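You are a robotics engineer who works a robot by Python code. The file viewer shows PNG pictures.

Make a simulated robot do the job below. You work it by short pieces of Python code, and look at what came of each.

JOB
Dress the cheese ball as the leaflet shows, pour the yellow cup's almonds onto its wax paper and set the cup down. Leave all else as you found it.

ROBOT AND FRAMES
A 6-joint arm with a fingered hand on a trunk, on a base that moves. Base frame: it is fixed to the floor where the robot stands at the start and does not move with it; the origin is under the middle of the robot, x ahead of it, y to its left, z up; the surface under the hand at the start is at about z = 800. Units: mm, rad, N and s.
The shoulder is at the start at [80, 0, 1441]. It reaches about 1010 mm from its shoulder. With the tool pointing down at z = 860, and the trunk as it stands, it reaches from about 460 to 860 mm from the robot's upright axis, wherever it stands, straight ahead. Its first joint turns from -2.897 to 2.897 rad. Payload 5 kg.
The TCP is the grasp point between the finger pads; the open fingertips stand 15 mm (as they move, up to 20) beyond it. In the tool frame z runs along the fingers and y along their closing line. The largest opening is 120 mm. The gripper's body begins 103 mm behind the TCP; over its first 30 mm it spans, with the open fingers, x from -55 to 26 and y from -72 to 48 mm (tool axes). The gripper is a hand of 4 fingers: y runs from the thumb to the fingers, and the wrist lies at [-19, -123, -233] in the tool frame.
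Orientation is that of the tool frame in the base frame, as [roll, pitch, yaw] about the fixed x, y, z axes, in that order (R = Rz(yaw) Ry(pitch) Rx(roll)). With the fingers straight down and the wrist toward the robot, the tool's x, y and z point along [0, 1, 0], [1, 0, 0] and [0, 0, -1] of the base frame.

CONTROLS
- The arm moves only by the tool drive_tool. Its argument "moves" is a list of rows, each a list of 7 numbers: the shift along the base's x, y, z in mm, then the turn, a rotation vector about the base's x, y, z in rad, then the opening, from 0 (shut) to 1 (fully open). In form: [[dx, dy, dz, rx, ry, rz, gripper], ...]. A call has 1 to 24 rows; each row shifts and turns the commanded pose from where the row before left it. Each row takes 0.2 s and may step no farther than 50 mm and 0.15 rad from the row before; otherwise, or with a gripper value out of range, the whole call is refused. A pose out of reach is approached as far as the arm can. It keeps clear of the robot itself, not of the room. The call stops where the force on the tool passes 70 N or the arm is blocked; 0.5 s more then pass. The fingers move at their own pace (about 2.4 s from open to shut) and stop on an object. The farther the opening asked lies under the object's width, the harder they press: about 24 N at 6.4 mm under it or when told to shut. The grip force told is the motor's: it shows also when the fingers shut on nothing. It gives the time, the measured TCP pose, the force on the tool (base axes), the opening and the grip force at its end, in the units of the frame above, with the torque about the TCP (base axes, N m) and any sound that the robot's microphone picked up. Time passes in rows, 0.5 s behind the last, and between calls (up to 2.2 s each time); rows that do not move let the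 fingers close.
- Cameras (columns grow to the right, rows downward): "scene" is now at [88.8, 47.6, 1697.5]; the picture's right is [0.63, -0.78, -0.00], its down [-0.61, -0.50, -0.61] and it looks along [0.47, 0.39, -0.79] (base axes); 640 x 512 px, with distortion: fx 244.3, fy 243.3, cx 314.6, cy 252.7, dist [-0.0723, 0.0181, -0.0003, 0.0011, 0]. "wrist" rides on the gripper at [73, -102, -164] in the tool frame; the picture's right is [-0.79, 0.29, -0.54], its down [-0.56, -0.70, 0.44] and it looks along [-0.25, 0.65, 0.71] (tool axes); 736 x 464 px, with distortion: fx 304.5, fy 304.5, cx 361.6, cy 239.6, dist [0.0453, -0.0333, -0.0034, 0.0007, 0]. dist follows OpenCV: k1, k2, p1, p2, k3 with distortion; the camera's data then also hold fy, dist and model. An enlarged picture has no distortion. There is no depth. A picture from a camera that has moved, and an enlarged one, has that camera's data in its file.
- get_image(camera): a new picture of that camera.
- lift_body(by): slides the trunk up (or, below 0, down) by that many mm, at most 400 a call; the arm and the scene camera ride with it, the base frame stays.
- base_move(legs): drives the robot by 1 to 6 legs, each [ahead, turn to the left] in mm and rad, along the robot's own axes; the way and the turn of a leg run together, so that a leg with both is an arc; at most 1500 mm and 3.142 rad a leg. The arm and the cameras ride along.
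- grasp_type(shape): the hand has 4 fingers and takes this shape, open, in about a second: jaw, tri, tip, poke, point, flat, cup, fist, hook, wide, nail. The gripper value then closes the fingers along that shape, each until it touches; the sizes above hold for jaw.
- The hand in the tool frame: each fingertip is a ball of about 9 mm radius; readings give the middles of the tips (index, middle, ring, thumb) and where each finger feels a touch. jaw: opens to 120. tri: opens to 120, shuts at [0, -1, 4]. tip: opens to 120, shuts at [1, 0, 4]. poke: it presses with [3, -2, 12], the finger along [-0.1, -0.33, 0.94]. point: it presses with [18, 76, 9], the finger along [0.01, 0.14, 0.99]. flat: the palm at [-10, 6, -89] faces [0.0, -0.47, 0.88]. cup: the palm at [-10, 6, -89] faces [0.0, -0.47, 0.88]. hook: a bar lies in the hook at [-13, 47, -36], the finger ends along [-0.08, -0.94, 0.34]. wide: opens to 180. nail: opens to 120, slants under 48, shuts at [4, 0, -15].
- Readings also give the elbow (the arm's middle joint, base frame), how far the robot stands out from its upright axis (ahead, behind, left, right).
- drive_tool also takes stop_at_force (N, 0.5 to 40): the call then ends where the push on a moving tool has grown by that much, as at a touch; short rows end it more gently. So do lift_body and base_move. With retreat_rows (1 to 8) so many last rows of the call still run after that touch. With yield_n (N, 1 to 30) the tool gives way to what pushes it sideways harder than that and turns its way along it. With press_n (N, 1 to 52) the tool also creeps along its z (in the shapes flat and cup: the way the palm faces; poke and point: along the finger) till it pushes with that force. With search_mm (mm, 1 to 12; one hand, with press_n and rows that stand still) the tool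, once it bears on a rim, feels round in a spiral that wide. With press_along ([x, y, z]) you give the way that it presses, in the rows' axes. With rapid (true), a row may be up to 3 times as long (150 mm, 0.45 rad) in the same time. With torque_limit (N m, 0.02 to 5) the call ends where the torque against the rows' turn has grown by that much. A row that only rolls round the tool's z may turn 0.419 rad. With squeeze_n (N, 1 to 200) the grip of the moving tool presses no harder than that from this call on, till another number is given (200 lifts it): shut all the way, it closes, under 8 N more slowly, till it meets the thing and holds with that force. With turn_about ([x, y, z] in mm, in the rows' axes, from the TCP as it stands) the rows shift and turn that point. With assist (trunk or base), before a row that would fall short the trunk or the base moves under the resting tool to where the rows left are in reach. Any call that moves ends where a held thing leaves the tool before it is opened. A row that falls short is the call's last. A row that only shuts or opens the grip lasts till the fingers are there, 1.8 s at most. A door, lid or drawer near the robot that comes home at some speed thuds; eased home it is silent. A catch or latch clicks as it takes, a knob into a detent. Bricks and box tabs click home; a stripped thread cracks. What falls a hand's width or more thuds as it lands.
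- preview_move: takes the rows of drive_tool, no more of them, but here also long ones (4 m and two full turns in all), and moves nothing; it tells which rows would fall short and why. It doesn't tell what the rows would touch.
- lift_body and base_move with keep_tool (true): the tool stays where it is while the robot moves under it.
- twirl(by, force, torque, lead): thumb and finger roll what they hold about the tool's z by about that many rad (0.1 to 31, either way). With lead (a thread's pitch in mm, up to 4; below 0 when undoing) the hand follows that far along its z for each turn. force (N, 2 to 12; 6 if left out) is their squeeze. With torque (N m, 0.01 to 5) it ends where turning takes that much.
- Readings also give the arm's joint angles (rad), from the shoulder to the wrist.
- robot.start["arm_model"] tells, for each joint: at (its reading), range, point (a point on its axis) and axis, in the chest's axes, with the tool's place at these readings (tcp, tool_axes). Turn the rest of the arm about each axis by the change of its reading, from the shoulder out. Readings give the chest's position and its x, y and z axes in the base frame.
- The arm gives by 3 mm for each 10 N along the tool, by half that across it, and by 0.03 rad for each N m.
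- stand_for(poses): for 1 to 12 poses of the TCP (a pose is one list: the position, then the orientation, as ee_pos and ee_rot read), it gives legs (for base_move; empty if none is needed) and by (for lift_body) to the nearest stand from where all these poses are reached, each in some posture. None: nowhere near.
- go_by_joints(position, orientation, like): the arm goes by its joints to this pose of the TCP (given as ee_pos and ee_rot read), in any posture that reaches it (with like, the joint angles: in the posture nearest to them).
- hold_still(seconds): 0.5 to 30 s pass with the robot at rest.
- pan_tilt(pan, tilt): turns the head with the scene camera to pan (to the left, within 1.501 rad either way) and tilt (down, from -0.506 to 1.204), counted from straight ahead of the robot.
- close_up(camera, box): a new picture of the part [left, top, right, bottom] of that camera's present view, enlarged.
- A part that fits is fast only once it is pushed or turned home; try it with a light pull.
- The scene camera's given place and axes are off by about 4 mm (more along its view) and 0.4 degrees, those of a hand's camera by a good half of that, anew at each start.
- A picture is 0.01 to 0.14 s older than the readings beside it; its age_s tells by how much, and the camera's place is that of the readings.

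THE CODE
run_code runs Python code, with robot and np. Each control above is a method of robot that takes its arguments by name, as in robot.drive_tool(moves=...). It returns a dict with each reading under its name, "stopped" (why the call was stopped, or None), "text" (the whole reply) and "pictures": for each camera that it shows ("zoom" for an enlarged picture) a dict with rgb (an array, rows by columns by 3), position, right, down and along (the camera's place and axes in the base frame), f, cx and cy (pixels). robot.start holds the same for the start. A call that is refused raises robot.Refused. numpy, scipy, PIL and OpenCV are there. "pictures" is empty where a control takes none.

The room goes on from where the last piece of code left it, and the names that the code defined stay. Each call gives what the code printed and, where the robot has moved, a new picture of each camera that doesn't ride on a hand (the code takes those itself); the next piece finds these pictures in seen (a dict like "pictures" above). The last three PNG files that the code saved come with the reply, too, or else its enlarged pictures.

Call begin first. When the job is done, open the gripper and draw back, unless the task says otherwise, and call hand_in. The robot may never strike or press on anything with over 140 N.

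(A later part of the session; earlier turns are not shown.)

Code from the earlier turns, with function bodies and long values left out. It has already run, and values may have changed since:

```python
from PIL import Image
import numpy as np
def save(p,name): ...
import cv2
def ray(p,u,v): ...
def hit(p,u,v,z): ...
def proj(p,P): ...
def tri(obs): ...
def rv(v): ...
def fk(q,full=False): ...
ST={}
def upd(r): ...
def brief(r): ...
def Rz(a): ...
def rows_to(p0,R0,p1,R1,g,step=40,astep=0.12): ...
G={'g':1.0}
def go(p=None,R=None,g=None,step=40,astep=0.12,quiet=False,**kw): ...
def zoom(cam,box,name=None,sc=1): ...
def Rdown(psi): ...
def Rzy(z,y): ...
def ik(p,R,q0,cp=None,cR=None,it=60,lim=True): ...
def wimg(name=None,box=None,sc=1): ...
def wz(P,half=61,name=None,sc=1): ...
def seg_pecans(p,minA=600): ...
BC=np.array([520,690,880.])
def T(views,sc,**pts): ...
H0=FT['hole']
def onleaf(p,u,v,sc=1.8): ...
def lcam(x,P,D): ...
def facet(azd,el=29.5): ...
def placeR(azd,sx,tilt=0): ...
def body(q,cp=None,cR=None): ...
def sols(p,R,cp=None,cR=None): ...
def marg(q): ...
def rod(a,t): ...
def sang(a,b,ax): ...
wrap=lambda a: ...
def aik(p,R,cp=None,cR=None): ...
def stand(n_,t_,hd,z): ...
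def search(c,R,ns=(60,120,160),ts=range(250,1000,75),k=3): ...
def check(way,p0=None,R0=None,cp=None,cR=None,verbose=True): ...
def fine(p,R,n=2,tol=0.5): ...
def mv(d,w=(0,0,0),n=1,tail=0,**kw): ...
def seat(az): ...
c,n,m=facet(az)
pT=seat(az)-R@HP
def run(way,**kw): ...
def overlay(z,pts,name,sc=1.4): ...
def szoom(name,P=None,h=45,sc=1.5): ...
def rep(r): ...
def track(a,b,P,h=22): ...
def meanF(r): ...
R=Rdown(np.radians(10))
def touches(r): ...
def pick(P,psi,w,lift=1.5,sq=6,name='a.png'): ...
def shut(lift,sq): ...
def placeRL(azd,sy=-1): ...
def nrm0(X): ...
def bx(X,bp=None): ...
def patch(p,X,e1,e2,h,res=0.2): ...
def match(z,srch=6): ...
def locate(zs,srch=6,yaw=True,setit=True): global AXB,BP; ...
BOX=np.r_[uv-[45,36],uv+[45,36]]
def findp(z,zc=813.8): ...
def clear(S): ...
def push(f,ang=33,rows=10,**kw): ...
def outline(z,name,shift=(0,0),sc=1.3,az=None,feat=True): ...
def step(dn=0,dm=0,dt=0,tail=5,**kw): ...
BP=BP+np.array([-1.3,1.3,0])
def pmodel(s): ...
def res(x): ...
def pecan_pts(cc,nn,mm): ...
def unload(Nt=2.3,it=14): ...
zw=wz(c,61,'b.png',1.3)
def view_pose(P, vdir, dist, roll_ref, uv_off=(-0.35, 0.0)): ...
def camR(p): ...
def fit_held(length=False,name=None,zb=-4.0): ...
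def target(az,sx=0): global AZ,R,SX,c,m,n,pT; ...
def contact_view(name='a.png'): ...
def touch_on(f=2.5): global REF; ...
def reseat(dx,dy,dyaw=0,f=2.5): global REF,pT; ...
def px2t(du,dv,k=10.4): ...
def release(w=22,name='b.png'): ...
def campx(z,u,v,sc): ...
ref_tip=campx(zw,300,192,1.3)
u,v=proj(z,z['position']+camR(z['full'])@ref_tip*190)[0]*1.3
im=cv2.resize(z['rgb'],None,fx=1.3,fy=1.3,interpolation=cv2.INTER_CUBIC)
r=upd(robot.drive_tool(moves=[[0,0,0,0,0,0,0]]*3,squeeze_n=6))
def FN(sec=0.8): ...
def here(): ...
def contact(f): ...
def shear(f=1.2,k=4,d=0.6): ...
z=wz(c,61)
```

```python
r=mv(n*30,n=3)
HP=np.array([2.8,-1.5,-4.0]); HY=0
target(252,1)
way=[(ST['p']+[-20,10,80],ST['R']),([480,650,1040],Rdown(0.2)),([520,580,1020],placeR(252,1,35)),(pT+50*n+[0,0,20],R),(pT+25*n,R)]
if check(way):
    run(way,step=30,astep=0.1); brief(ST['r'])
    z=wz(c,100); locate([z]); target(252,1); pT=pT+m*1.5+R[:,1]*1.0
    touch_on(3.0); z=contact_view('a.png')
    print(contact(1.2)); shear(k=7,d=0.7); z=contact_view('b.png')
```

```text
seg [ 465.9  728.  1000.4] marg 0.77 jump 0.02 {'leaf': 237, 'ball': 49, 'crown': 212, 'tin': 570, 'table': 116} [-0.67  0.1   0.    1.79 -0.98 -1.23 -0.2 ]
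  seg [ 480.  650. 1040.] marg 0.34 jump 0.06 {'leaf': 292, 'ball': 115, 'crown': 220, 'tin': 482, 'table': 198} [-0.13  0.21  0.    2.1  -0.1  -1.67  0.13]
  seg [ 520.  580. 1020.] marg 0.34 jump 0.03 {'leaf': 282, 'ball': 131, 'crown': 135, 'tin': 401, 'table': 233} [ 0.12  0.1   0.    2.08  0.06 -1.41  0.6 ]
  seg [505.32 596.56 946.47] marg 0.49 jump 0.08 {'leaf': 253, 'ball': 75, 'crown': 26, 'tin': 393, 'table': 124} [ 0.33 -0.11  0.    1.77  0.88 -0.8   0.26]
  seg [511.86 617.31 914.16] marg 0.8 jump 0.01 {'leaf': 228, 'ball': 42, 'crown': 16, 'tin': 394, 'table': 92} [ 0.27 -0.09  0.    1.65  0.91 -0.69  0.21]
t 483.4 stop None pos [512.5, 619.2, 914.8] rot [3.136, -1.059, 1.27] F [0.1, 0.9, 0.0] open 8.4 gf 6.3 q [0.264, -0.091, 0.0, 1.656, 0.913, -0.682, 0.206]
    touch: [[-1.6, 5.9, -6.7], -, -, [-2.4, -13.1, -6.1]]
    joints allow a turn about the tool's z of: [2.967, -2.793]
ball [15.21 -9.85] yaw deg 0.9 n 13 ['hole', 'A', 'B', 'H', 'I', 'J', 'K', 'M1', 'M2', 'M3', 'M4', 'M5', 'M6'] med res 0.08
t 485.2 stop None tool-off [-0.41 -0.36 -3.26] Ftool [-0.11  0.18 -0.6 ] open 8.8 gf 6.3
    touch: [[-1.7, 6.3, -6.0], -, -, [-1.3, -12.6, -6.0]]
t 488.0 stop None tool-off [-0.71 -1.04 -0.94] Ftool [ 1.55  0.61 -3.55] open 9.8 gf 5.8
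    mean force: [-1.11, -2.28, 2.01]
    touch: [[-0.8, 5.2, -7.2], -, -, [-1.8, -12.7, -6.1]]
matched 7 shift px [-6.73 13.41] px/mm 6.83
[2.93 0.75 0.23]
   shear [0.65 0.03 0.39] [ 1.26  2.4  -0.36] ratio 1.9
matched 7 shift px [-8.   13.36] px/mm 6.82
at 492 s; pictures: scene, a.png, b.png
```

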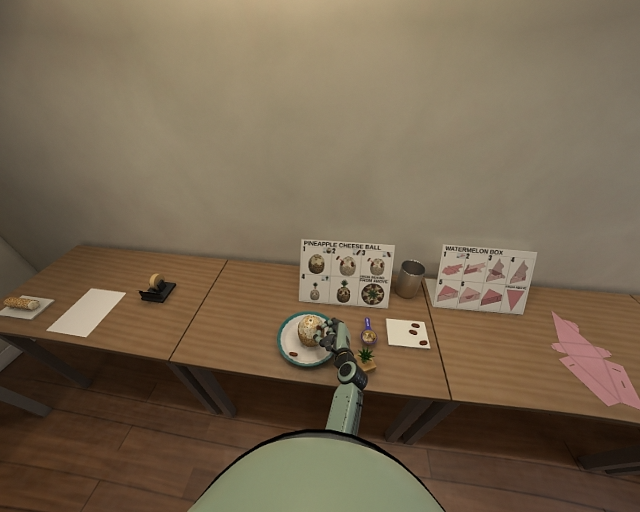

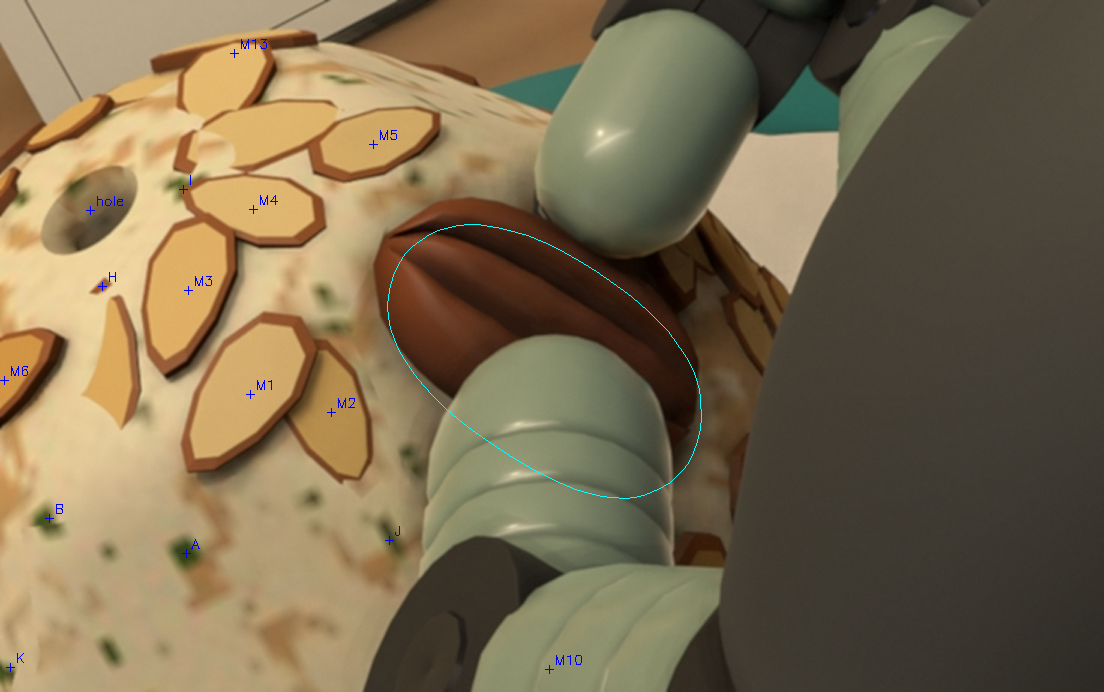

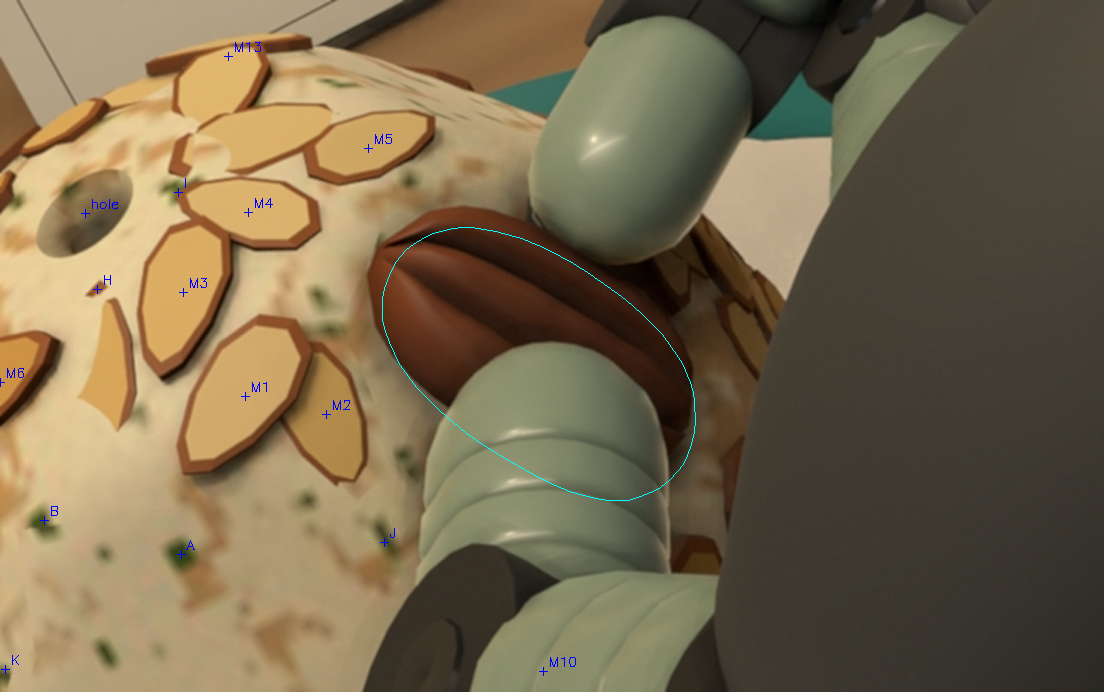

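```python
print('now',FN(2.0))
def pos_rel():
    z=wz(c,80); ms=match(z,srch=5); return z,np.median([campx(z,*m_[2],1)[:2]-campx(z,*proj(z,bx(m_[1]))[0],1)[:2] for m_ in ms],axis=0) if len(ms)>1 else None
for f in (3.0,):
    for i in range(5):
        r=mv(-m*0.6,n=2,tail=2,press_n=f); F=FN(1.5); print('   f',f,here(),F,'ratio %.2f'%(F[1]/max(F[0],0.05)),ST['r']['opening'],touches(ST['r']))
        if F[1]>6: break
z=contact_view('a.png')
for i in range(10):
    r=mv(n*0.25); F=FN(1.5); print('   out',here(),F,'ratio %.2f'%(F[1]/max(F[0],0.05)),ST['r']['opening'])
    if abs(F).max()<0.4: break
z=contact_view('b.png')
```

```text
now [1.45 2.89 0.04]
   f 3.0 [0.3  0.12 0.29] [3.91 3.07 1.22] ratio 0.79 10.4 ['touch: [[-0.9, 6.1, -6.5], -, -, [-1.7, -13.6, -6.9]]']
   f 3.0 [ 0.41 -0.06  0.23] [2.08 4.59 0.42] ratio 2.21 10.1 ['touch: [[-1.2, 6.9, -7.1], -, -, [-2.1, -12.6, -6.8]]']
   f 3.0 [ 0.56 -0.03 -0.43] [2.76 5.14 0.46] ratio 1.86 10.4 ['touch: [[-0.9, 6.5, -7.1], -, -, [-1.4, -12.8, -7.1]]']
   f 3.0 [-0.4  -0.99  0.1 ] [2.62 4.86 0.38] ratio 1.86 10.4 ['touch: [[-0.1, 6.3, -7.2], -, -, [-2.1, -13.7, -7.1]]']
   f 3.0 [-0.45 -1.53  0.14] [2.57 5.01 0.65] ratio 1.95 10.4 ['touch: [[-0.2, 5.3, -7.3], -, -, [-1.9, -13.7, -7.9]]']
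matched 8 shift px [-6.7   3.62] px/mm 6.9
   out [ 0.04 -3.3  -1.1 ] [3.65 4.77 1.81] ratio 1.31 10.4
   out [-0.81 -3.74 -0.41] [ 3.09  3.72 -0.43] ratio 1.21 10.5
   out [-0.68 -3.7  -0.44] [ 1.49  3.24 -0.66] ratio 2.17 10.5
   out [-0.82 -3.62 -0.29] [ 2.32  2.38 -1.31] ratio 1.03 10.5
   out [-0.65 -3.71 -0.35] [ 1.53  3.02 -0.68] ratio 1.98 10.4
   out [ 0.65 -4.45  0.45] [ 0.72 -0.45  0.34] ratio -0.63 9.7
   out [ 0.63 -4.44  0.35] [ 0.65 -1.21  0.45] ratio -1.85 9.7
   out [ 1.08 -4.12 -0.24] [ 0.49 -0.1  -0.15] ratio -0.21 10.0
   out [-0.12 -3.44  0.39] [-0.22 -0.21  0.12] ratio -4.18 10.0
matched 8 shift px [-0.81  6.26] px/mm 6.97
at 524 s; pictures: scene, a.png, b.png
```

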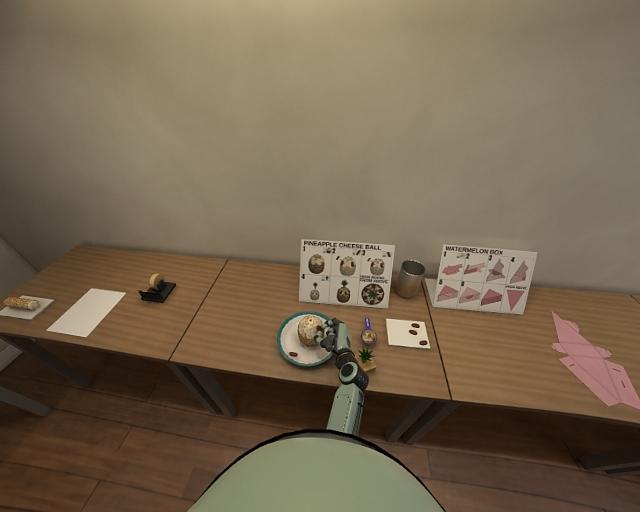

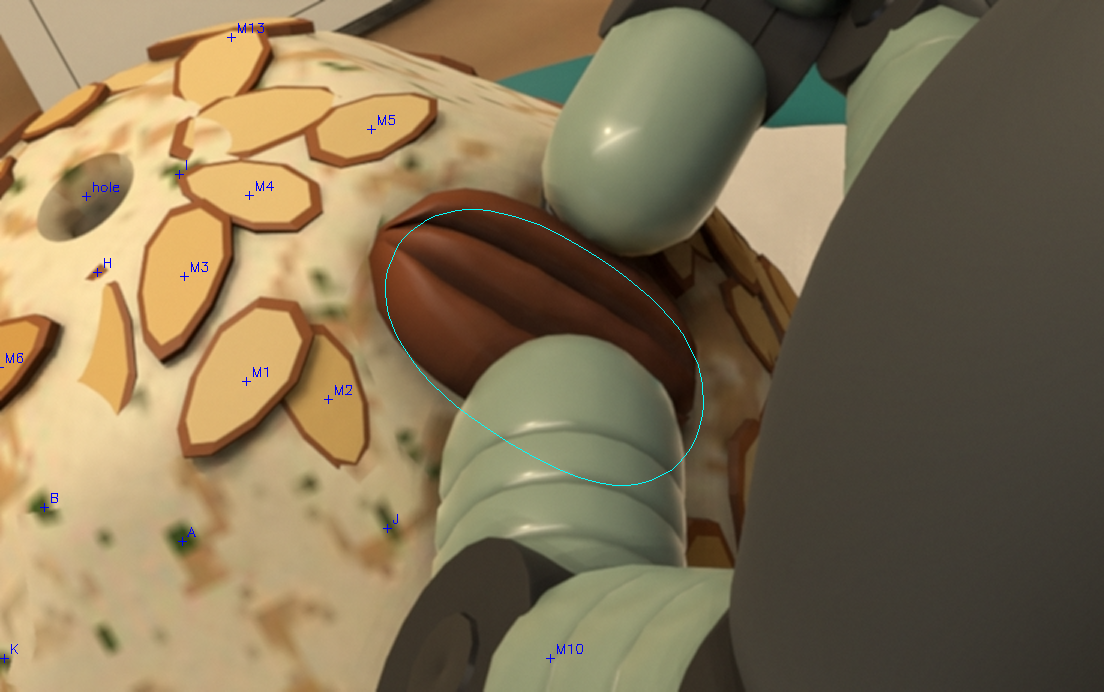

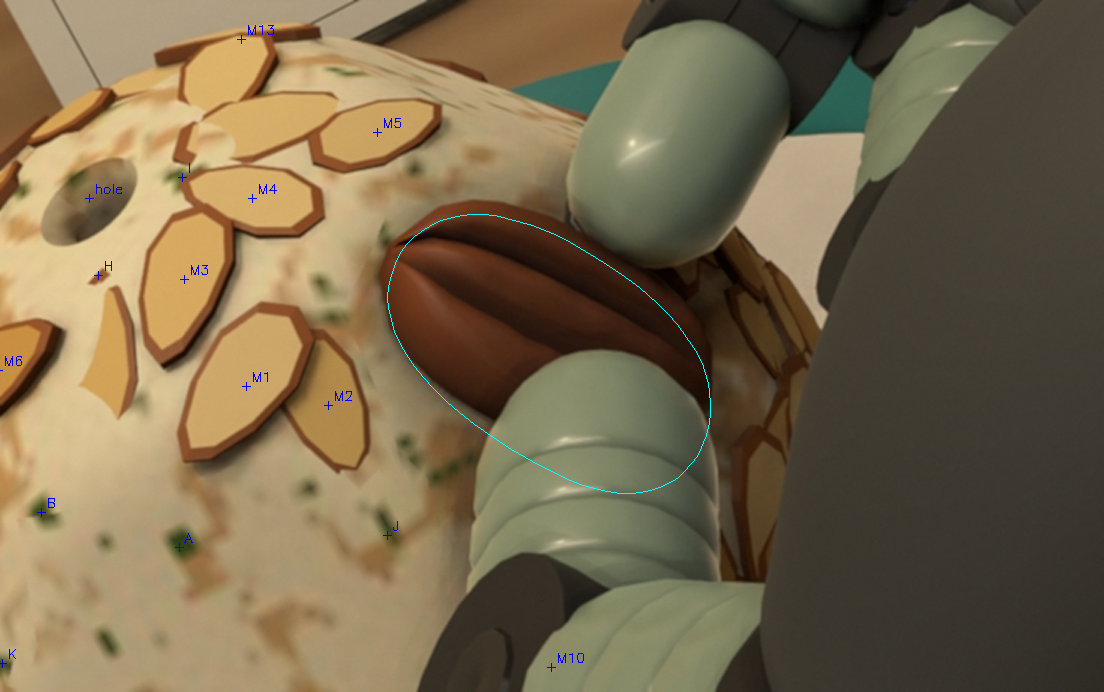

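```python
def locktest(f=1.3,k=7,d=0.55):
    for i in range(k):
        r=mv(-m*d,n=2,tail=2,press_n=f); F=FN(0.8); print('   lock?',here(),F,'ratio %.1f'%(F[1]/max(F[0],0.05)),ST['r']['opening'])
        if F[1]>1.7 and F[1]>1.35*F[0]: return True
    return False
mv(n*2.5,n=2); mv(m*1.5-R[:,1]*1.0); print(contact(2.5)); REF=zoom('scene',BOX)
z=contact_view('a.png')
b,tr=push(8,ang=28,rows=14,squeeze_n=7)
F=unload(Nt=2.0); print(F); z=contact_view('b.png')
print('locked',locktest()); z=contact_view('c.png')
```

```text
[ 2.85 -0.96  0.13]
matched 8 shift px [-13.73  12.58] px/mm 6.95
f 8 off [-3.21 -0.81  2.36] N 6.8 T 3.0 side 0.7 open 10.4 6.6 ball px [-1, -1, 0.98] ['touch: [[1.8, 6.2, -6.8], -, -, [2.7, -11.9, -7.2]]'] ['touch: [[1.5, 5.9, -6.9], -, -, [2.1, -11.7, -7.7]]'] None
step (0.5, 0.4, 0.1) at n -2.5 m -3.1 t 1.1  N 5.3 T 3.8 side -1.0 10.4 ['touch: [[2.2, 5.3, -7.6], -, -, [1.3, -12.1, -9.0]]'] 
step (0.5, 0.4, -0.21) at n -2.7 m -3.0 t 1.3  N 6.0 T 3.5 side -1.8 10.3 ['touch: [[2.1, 6.4, -7.0], -, -, [2.0, -12.0, -8.1]]'] 
step (0.5, 0.4, -0.39) at n -3.1 m -3.0 t 2.2  N 4.1 T 2.5 side -1.8 10.4 ['touch: [[2.5, 6.3, -6.4], -, -, [1.2, -12.1, -8.3]]'] 
step (0.46, 0.4, -0.39) at n -3.1 m -3.0 t 2.1  N 2.7 T 1.3 side -0.8 10.3 ['touch: [[2.2, 5.5, -6.5], -, -, [1.1, -11.6, -8.5]]'] 
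step (0.16, 0.29, -0.17) at n -3.3 m -2.9 t 1.9  N 3.5 T 1.6 side -0.2 10.3 ['touch: [[2.2, 6.2, -6.5], -, -, [1.5, -12.4, -8.0]]'] 
step (0.34, 0.35, -0.04) at n -3.1 m -2.9 t 1.9  N 3.7 T 1.6 side -0.2 9.8 ['touch: [[2.0, 5.7, -6.5], -, -, [1.0, -12.2, -8.5]]'] 
step (0.38, 0.35, -0.05) at n -3.2 m -3.4 t 1.8  N 1.8 T -0.3 side 0.7 9.6 ['touch: [[2.2, 5.8, -7.5], -, -, [1.2, -13.6, -8.1]]'] 
[ 1.8  -0.26  0.71]
matched 8 shift px [-7.44 -1.  ] px/mm 7.01
   lock? [-2.96 -3.44  1.88] [ 0.74 -0.18  0.37] ratio -0.2 9.3
   lock? [-1.79 -2.38  1.1 ] [1.57 2.17 0.54] ratio 1.4 9.3
locked True
matched 8 shift px [-7.45 -1.01] px/mm 7.01
at 548 s; pictures: scene, a.png, b.png, c.png
```

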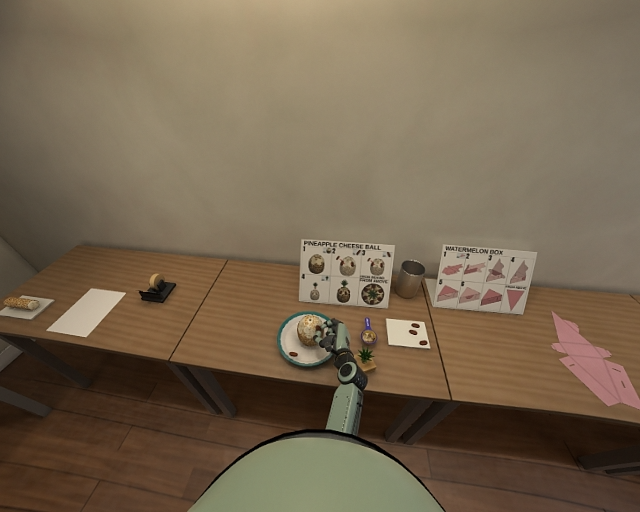

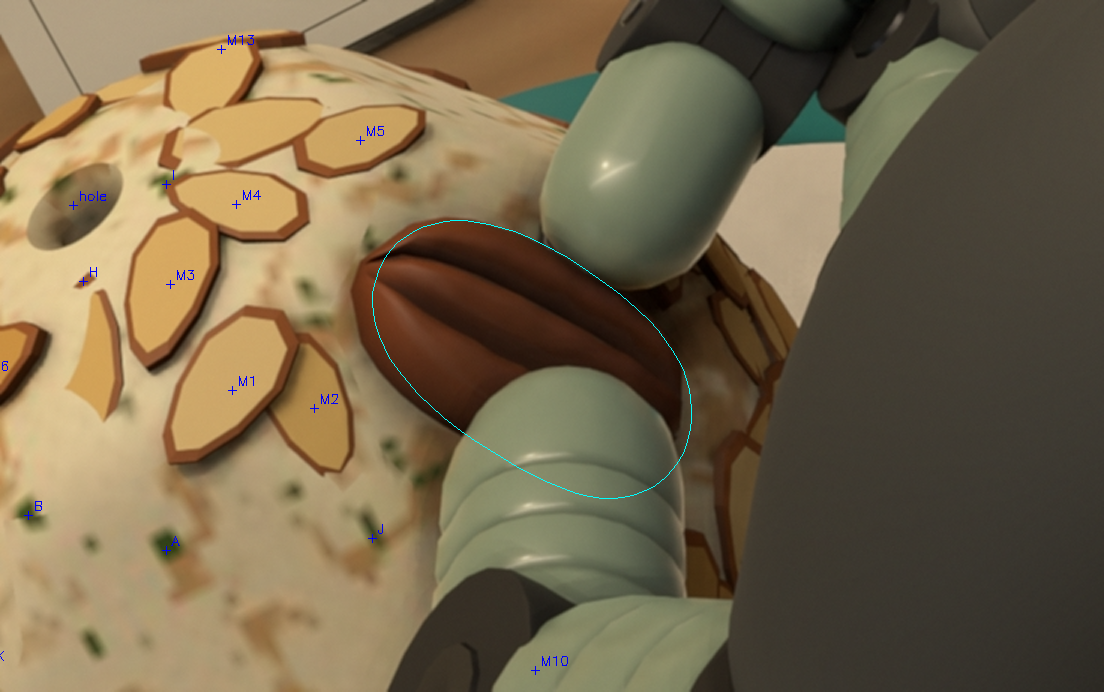

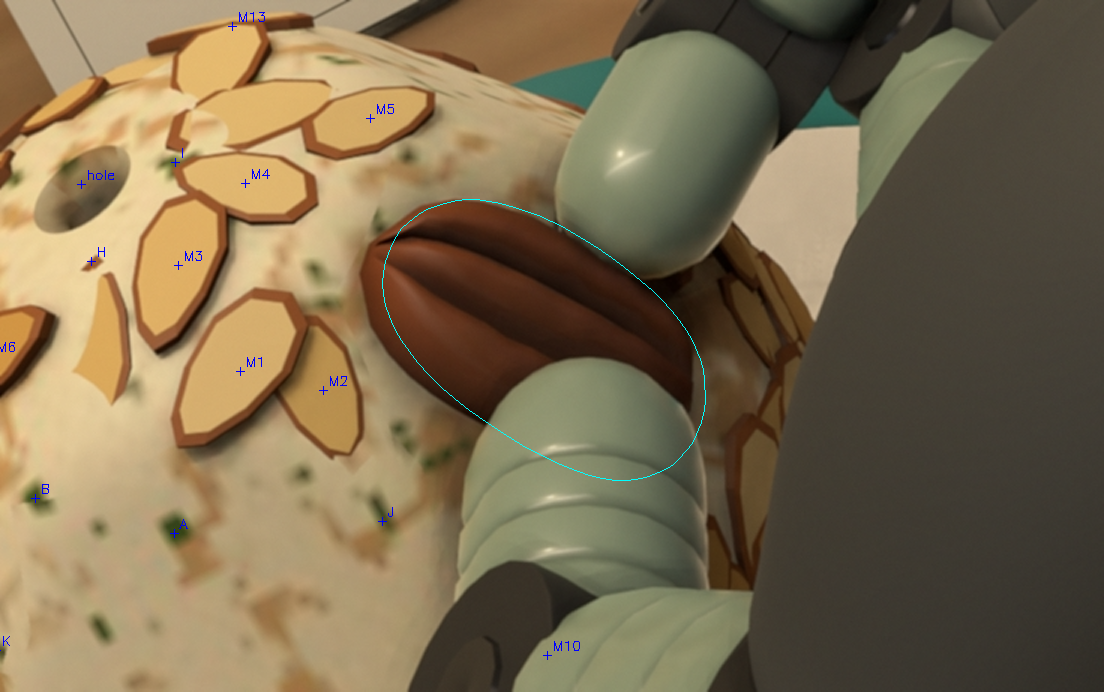

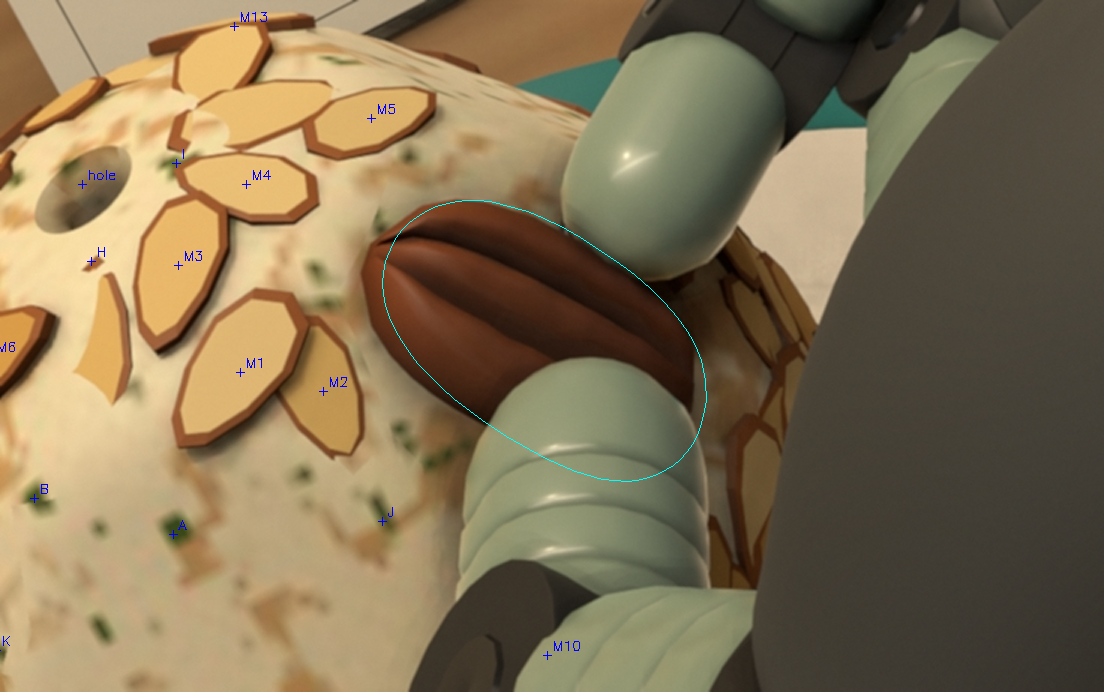

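```python
F=FN(1.0); print(F)
for i in range(16):
    dn=0.15 if F[0]>1.0 else (-0.15 if F[0]<0.1 and abs(F[1])<0.6 else 0); dm=0.3 if F[1]>-1.3 else 0; 
    if dn==0 and dm==0: dn=0.1
    r=mv(n*dn+m*dm); F=FN(1.5); print(i,dn,dm,here(),F,ST['r']['opening'])
    if F[0]<0.25 and F[1]<-1.0: print('bond',FN(4)); break
z=contact_view('a.png')
```

```text
[1.55 2.1  0.02]
0 0.15 0.3 [-1.63 -2.47  1.04] [ 0.5  -0.25 -0.19] 8.8
1 0 0.3 [-1.63 -2.47  1.04] [0.42 0.13 0.15] 8.8
2 0 0.3 [-2.27 -2.91  0.94] [0.72 0.29 0.01] 8.8
3 0 0.3 [-2.27 -2.91  0.94] [ 0.5   0.7  -0.39] 8.8
4 0 0.3 [-2.27 -2.91  0.94] [ 0.23  0.41 -0.05] 8.8
5 0 0.3 [-2.35 -2.75  0.46] [ 1.26 -0.63  1.61] 9.5
6 0.15 0.3 [-2.38 -2.74  0.36] [ 0.86 -0.88  1.13] 9.5
7 0 0.3 [-2.46 -2.69  0.39] [ 0.77 -0.83  0.89] 9.5
8 0 0.3 [-2.59 -1.35  0.94] [ 0.65 -0.91  0.73] 9.5
9 0 0.3 [-1.86 -2.91  0.41] [ 0.1  -0.36 -0.05] 9.5
10 0 0.3 [-1.81 -2.83  0.41] [ 0.11 -0.12 -0.1 ] 9.5
11 0 0.3 [-2.53 -1.04  0.97] [ 0.1  -0.01 -0.09] 9.5
12 0 0.3 [-2.53 -1.04  0.97] [-0.02 -0.07  0.06] 9.5
13 -0.15 0.3 [-2.79 -0.21  1.27] [ 0.31 -0.03 -0.03] 9.5
14 0 0.3 [-2.79 -0.21  1.27] [0.16 0.03 0.03] 9.5
15 0 0.3 [-2.79 -0.21  1.27] [ 0.1  -0.18 -0.08] 9.5
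matched 7 shift px [-22.94   3.28] px/mm 6.9
at 578 s; pictures: scene, a.png
```

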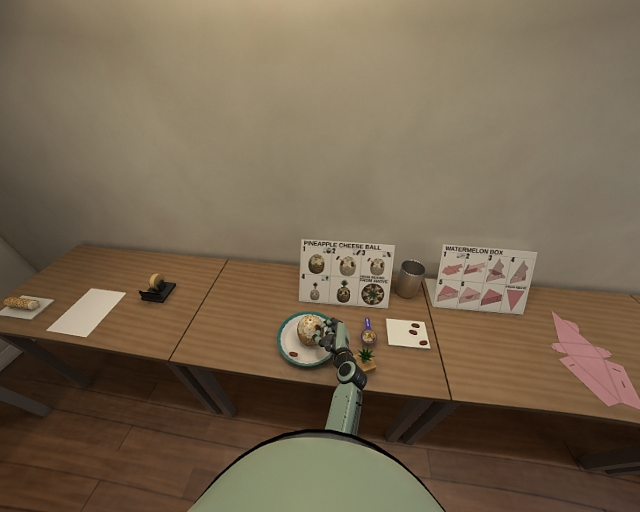

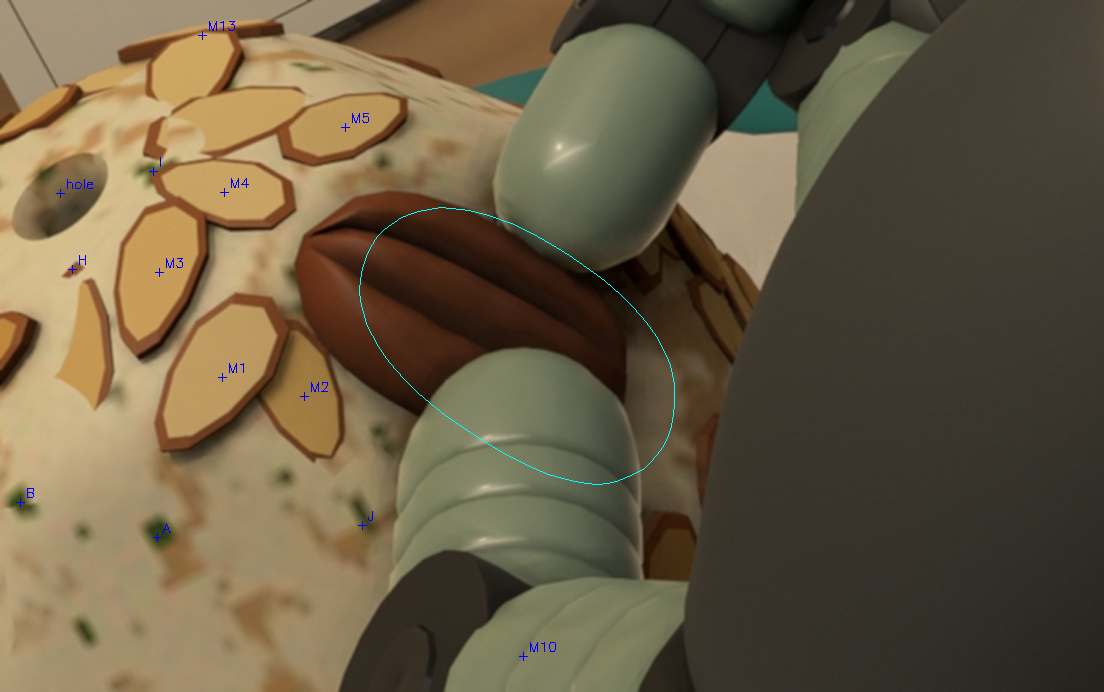

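```python
mv(n*2.5,n=2); mv(-m*5,n=2); print(contact(2.0))
for sq in (1.5,6):
    r=upd(robot.drive_tool(moves=[[0,0,0,0,0,0,0]]*6,squeeze_n=sq,press_n=2.0)); print(sq,r['opening'],meanF(r)@n,touches(r))
mv(n*6,n=3)
cen=ST['p']+ST['R']@np.array([5,-1.5,-4]); R2=ST['R']@Rz(np.radians(50)); p2=cen-R2@np.array([5,-1.5,-4])+m*1
if check([(p2,R2)]):
    go(p2,R2,astep=0.08); print(contact(3.0)); z=contact_view('a.png')
    print('locked',locktest(f=1.5,k=9)); z=contact_view('b.png'); mv(n*6,n=3)
```

```text
[1.86 1.77 0.6 ]
1.5 10.0 1.7885088413057815 ['touch: [[3.0, 6.3, -8.2], -, -, [2.4, -12.7, -8.3]]']
6 9.7 1.76643030514805 ['touch: [[2.7, 5.8, -7.0], -, -, [1.4, -12.8, -7.2]]']
  seg [514.47 640.06 903.04] marg 0.81 jump 0.13 {'leaf': 212, 'ball': 24, 'crown': 26, 'tin': 398, 'table': 64} [ 0.11  0.03  0.    1.75  0.29 -1.2   1.5 ]
t 588.1 stop None pos [516.2, 639.3, 901.5] rot [-2.204, -0.59, 0.086] F [0.5, -0.5, -0.1] open 9.5 gf 6.3 q [0.113, 0.031, 0.0, 1.747, 0.29, -1.194, 1.496]
    touch: [[3.3, 6.0, -7.5], -, -, [3.2, -13.5, -7.7]]
    joints allow a turn about the tool's z of: [2.094, -2.967]
[3.34 0.78 0.71]
matched 3 shift px [-21.64   2.74] px/mm 7.01
   lock? [-3.37 -2.52  6.73] [1.61 1.85 0.02] ratio 1.2 9.5
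   lock? [-3.42 -2.61  6.73] [1.76 2.5  0.2 ] ratio 1.4 9.5
locked True
matched 3 shift px [-21.07   3.9 ] px/mm 7.01
at 595 s; pictures: scene, a.png, b.png
```

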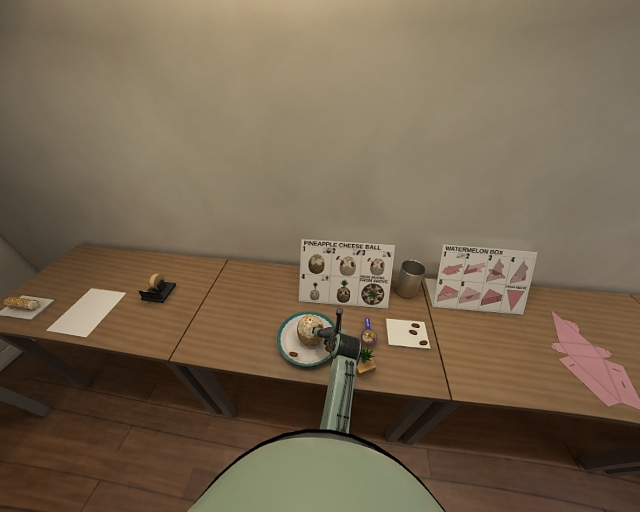

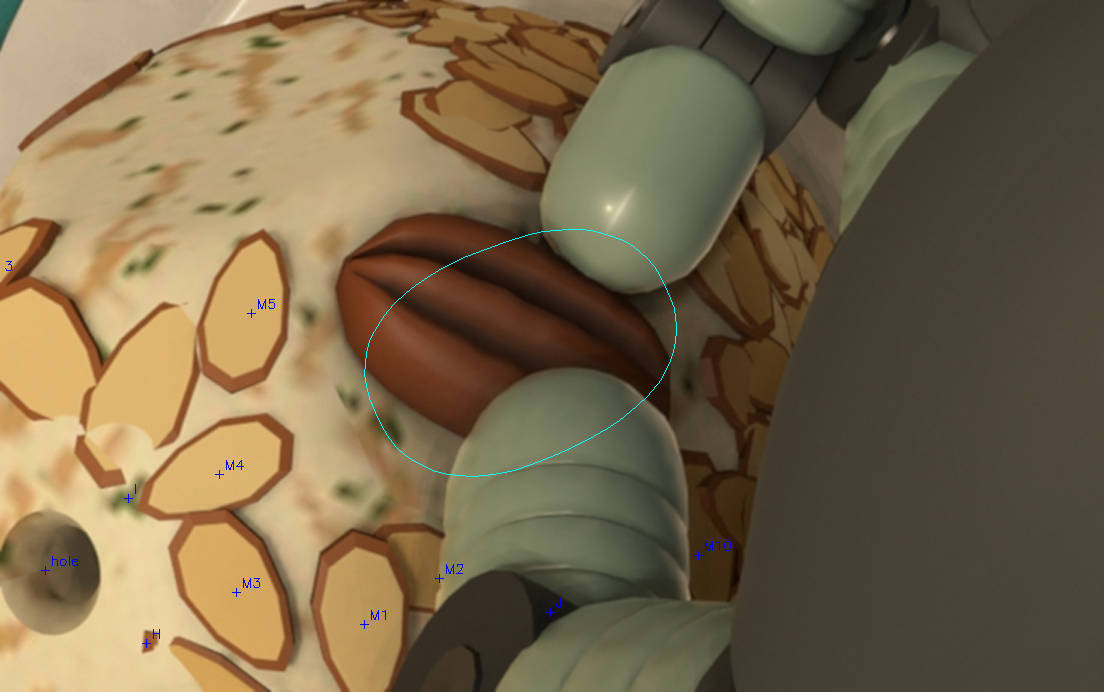

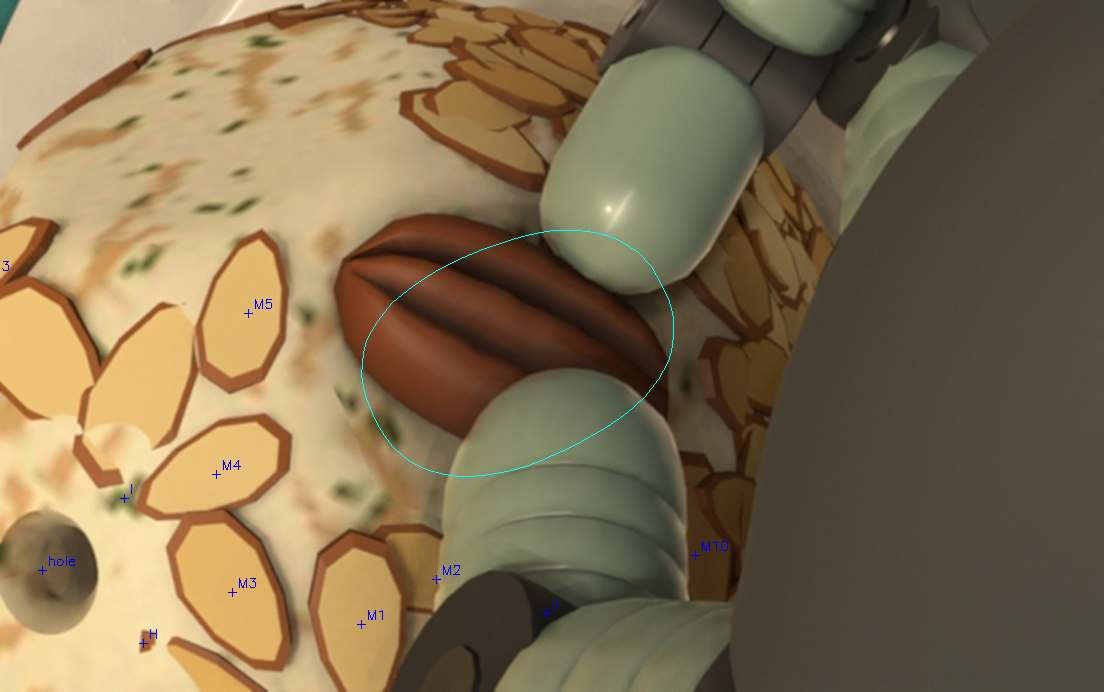

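```python
mv(n*25+[0,0,10],n=3)
HP=np.array([6.0,-2.0,-3.0]); HY=0; BP[:2]=[12.5,-10.5]; AXB=H0[:2]+BP[:2]
target(132,-1)
way=[(ST['p']+[-10,-15,90],ST['R']),([480,650,1040],Rdown(0.2)),([500,720,1020],placeR(132,-1,35)),(pT+70*n,R),(pT+20*n,R)]
if check(way):
    run(way[:2],step=30,astep=0.1); locate([wz(BC+[10,-10,25],110)]); target(132,-1)
    run(way[2:],step=30,astep=0.1); brief(ST['r']); pT=pT+R[:,1]*2
    touch_on(3.0); z=wz(c,70); outline(z,'a.png',sc=1.5)
```

```text
seg [ 498.6  602.3 1014. ] marg 0.47 jump 0.02 {'leaf': 243, 'ball': 51, 'crown': 26, 'tin': 408, 'table': 85} [ 0.21  0.06  0.    2.06  0.32 -1.54  1.51]
  seg [ 480.  650. 1040.] marg 0.32 jump 0.09 {'leaf': 290, 'ball': 117, 'crown': 78, 'tin': 422, 'table': 175} [-0.13  0.22  0.    2.1  -0.1  -1.68  0.12]
  seg [ 500.  720. 1020.] marg 0.33 jump 0.03 {'leaf': 268, 'ball': 116, 'crown': 220, 'tin': 482, 'table': 233} [-0.34  0.24  0.    1.94 -0.25 -1.46 -0.37]
  seg [466.79 743.08 944.47] marg 0.55 jump 0.06 {'leaf': 265, 'ball': 85, 'crown': 243, 'tin': 546, 'table': 143} [-0.68  0.11  0.    1.62 -1.04 -1.16 -0.06]
  seg [496.43 711.22 919.85] marg 0.85 jump 0.01 {'leaf': 228, 'ball': 38, 'crown': 203, 'tin': 558, 'table': 114} [-0.58  0.1   0.    1.57 -1.03 -1.03 -0.05]
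ball [16.22 -5.38] yaw deg 1.8 n 15 ['hole', 'A', 'B', 'C', 'D', 'E', 'F', 'H', 'I', 'K', 'L', 'M6', 'M7', 'M9', 'M14'] med res 0.25
t 605.6 stop None pos [495.5, 710.9, 918.3] rot [3.139, 1.053, 2.316] F [-0.5, -0.5, -0.8] open 9.3 gf 5.9 q [-0.583, 0.091, 0.0, 1.567, -1.03, -1.035, -0.045]
    touch: [[2.9, 5.5, -7.1], -, -, [2.1, -12.6, -7.3]]
    joints allow a turn about the tool's z of: [1.396, -2.443]
t 607.1 stop None tool-off [ 0.36  0.82 -3.07] Ftool [0.14 0.07 0.16] open 9.1 gf 6.0
    touch: [[2.9, 6.1, -5.7], -, -, [2.9, -13.3, -7.4]]
t 609.9 stop None tool-off [-0.47 -0.2  -1.  ] Ftool [-1.44  0.89 -2.54] open 9.3 gf 5.4
    mean force: [-0.85, 1.62, 2.46]
    touch: [[3.2, 5.4, -5.5], -, -, [3.8, -13.3, -6.9]]
at 610 s; pictures: scene, a.png
```

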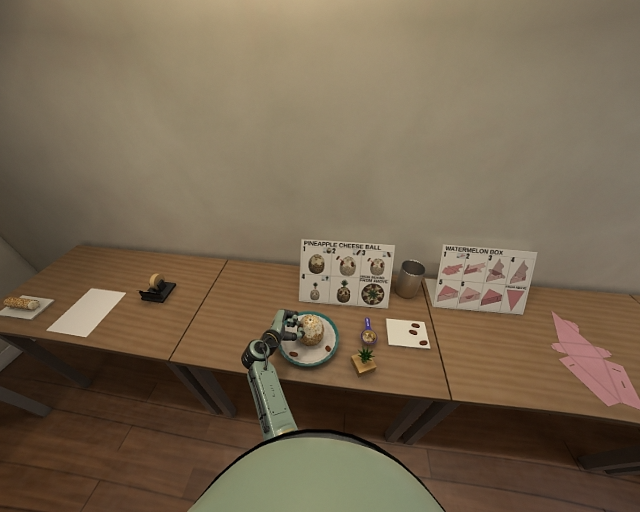

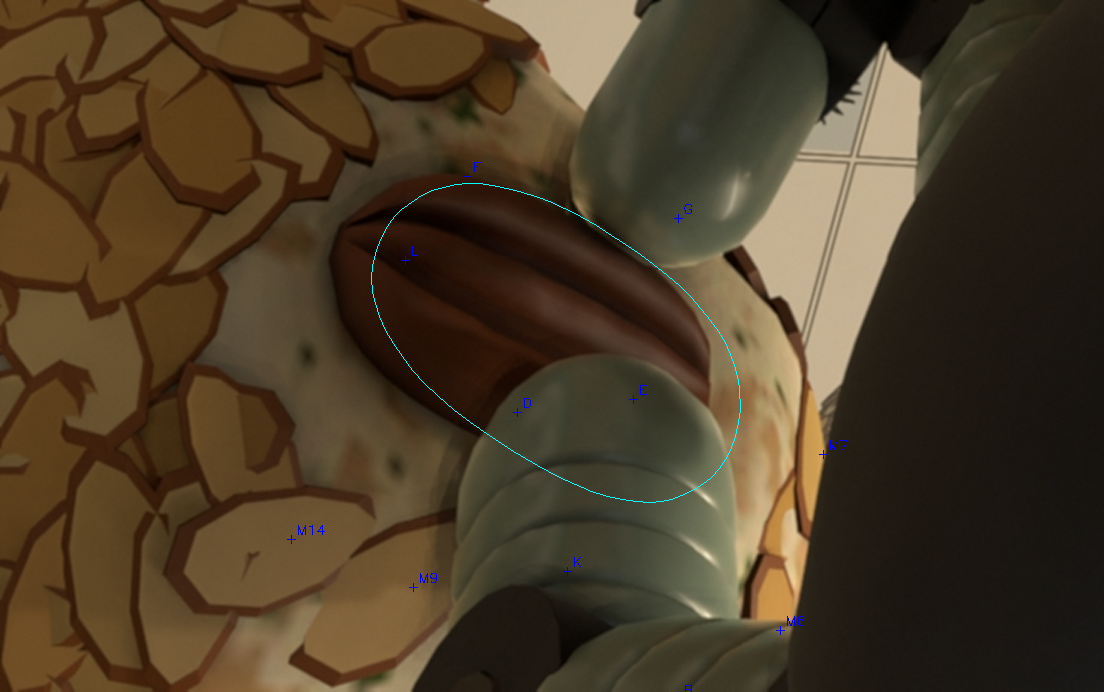

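```python
reseat(-1.8,0,f=3)
z0=wz(c,70); outline(z0,'a.png',sc=1.3)
for f in (6,9,12,15):
    b,tr=push(f,ang=42,rows=10,squeeze_n=14)
    if max(abs(tr[0]),abs(tr[1]))>6: break
z=wz(c,70); outline(z,'b.png',sc=1.3)
```

```text
t 614.0 stop None tool-off [-0.24 -0.67 -0.66] Ftool [-0.86  0.65 -3.75] open 9.3 gf 6.0
    mean force: [-0.46, 1.82, 2.37]
    touch: [[3.1, 6.3, -6.6], -, -, [3.0, -13.5, -6.8]]
f 6 off [-0.37 -0.8  -0.24] N 4.3 T 3.1 side -1.2 open 8.8 13.9 ball px [1, -1, 0.96] ['touch: [[3.2, 6.0, -6.1], -, -, [3.2, -13.5, -6.5]]'] ['touch: [[2.5, 6.3, -5.9], -, -, [4.1, -12.5, -7.3]]'] None
f 9 off [ 0.67  0.25 -0.24] N 7.1 T 5.5 side -1.6 open 8.9 13.5 ball px [1, -1, 0.99] ['touch: [[2.3, 6.1, -5.9], -, -, [4.1, -12.8, -6.6]]'] ['touch: [[3.1, 6.0, -6.2], -, -, [3.2, -13.2, -7.0]]'] None
f 12 off [ 0.66 -1.01  0.59] N 9.3 T 10.1 side -2.2 open 9.0 13.7 ball px [1, -2, 0.97] ['touch: [[2.0, 5.9, -6.3], -, -, [1.1, -12.8, -7.2]]'] ['touch: [[2.0, 6.5, -6.6], -, -, [0.6, -13.0, -7.3]]'] None
f 15 off [ 8.24 -1.36  9.12] N 5.9 T 1.9 side -0.1 open 9.4 14.5 ball px [16, -8, 0.94] ['touch: [[3.4, 5.8, -7.1], -, -, [1.3, -12.6, -6.7]]'] ['touch: [[3.1, 6.2, -6.5], -, -, [2.2, -13.1, -6.8]]'] None
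at 627 s; pictures: scene, a.png, b.png
```

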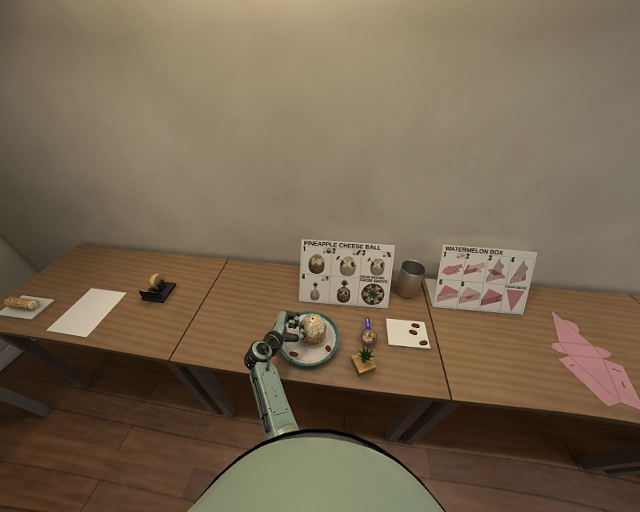

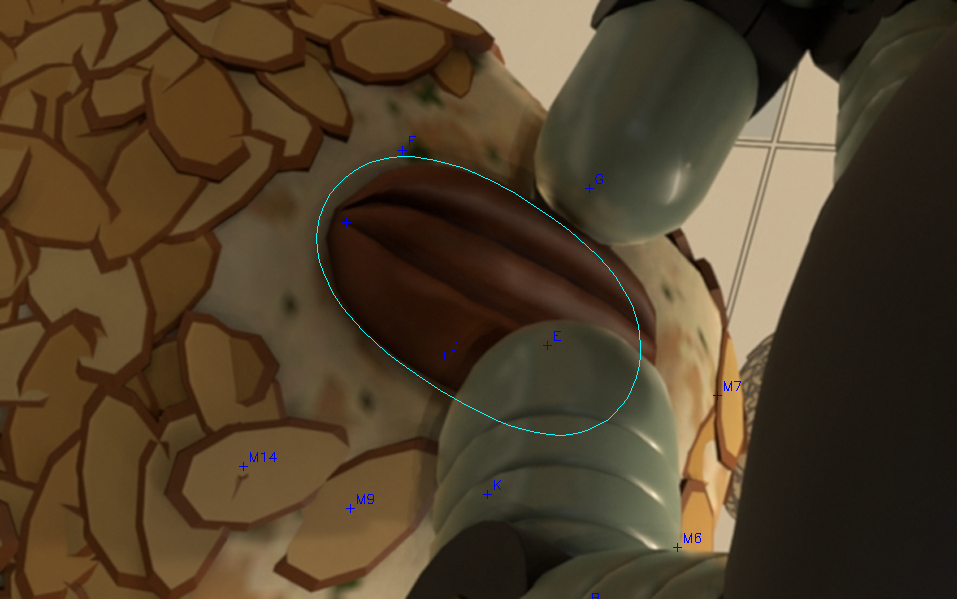

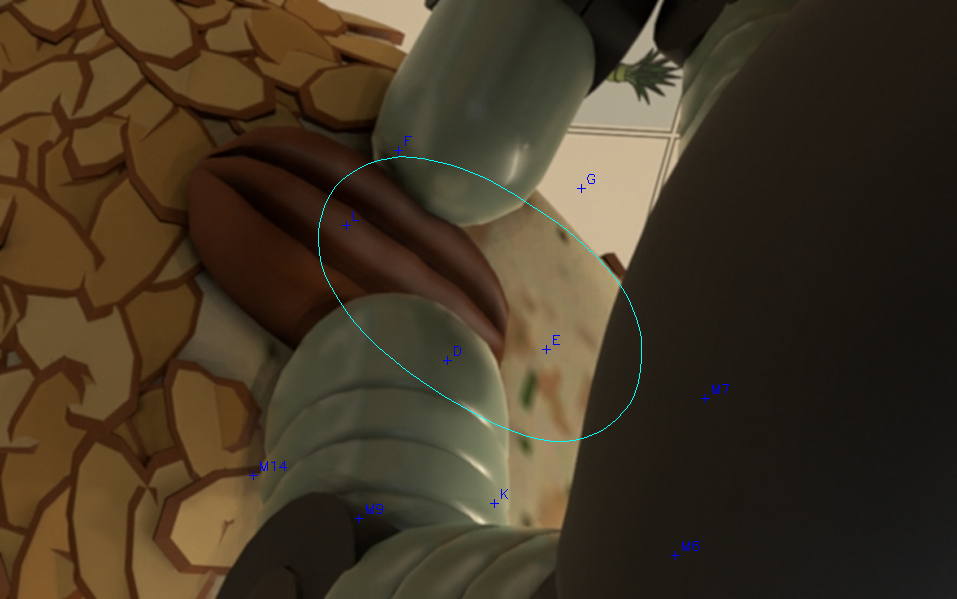

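```python
r=mv(n*8+m*2,n=4,squeeze_n=6); rep(r); r=mv(n*30+m*10,n=3)
BP[:2]=BP[:2]+[5,-5.5]; AXB=H0[:2]+BP[:2]
way=[(ST['p']+[-20,10,70],ST['R']),([480,650,1040],Rdown(0.2))]
if check(way):
    run(way,step=30,astep=0.1); z=wz(BC+[20,-10,25],110); locate([z]); target(132,-1); outline(z,'a.png')
    z=wz(ST['p']+ST['R']@[4,0,-6],61,'b.png',1.3); szoom('c.png',h=42,sc=1.3)
```

```text
t 627.7 stop None tool-off [8.12 0.41 5.27] Ftool [-0.06  0.69 -0.7 ] open 9.3 gf 6.2
    touch: [[1.3, 6.5, -6.7], -, -, [1.5, -12.5, -5.7]]
  seg [479.3 728.6 996.7] marg 0.79 jump 0.01 {'leaf': 230, 'ball': 48, 'crown': 210, 'tin': 562, 'table': 121} [-0.63  0.11  0.    1.78 -0.95 -1.18 -0.24]
  seg [ 480.  650. 1040.] marg 0.33 jump 0.06 {'leaf': 280, 'ball': 110, 'crown': 220, 'tin': 482, 'table': 193} [-0.13  0.22  0.    2.1  -0.1  -1.67  0.12]
ball [ 24.82 -12.19] yaw deg 1.5 n 22 ['hole', 'A', 'B', 'C', 'D', 'E', 'F', 'G', 'H', 'I', 'J', 'K', 'L', 'M1', 'M2', 'M3', 'M6', 'M7', 'M9', 'M10', 'M12', 'M14'] med res 0.06
at 632 s; pictures: scene, a.png, b.png, c.png
```

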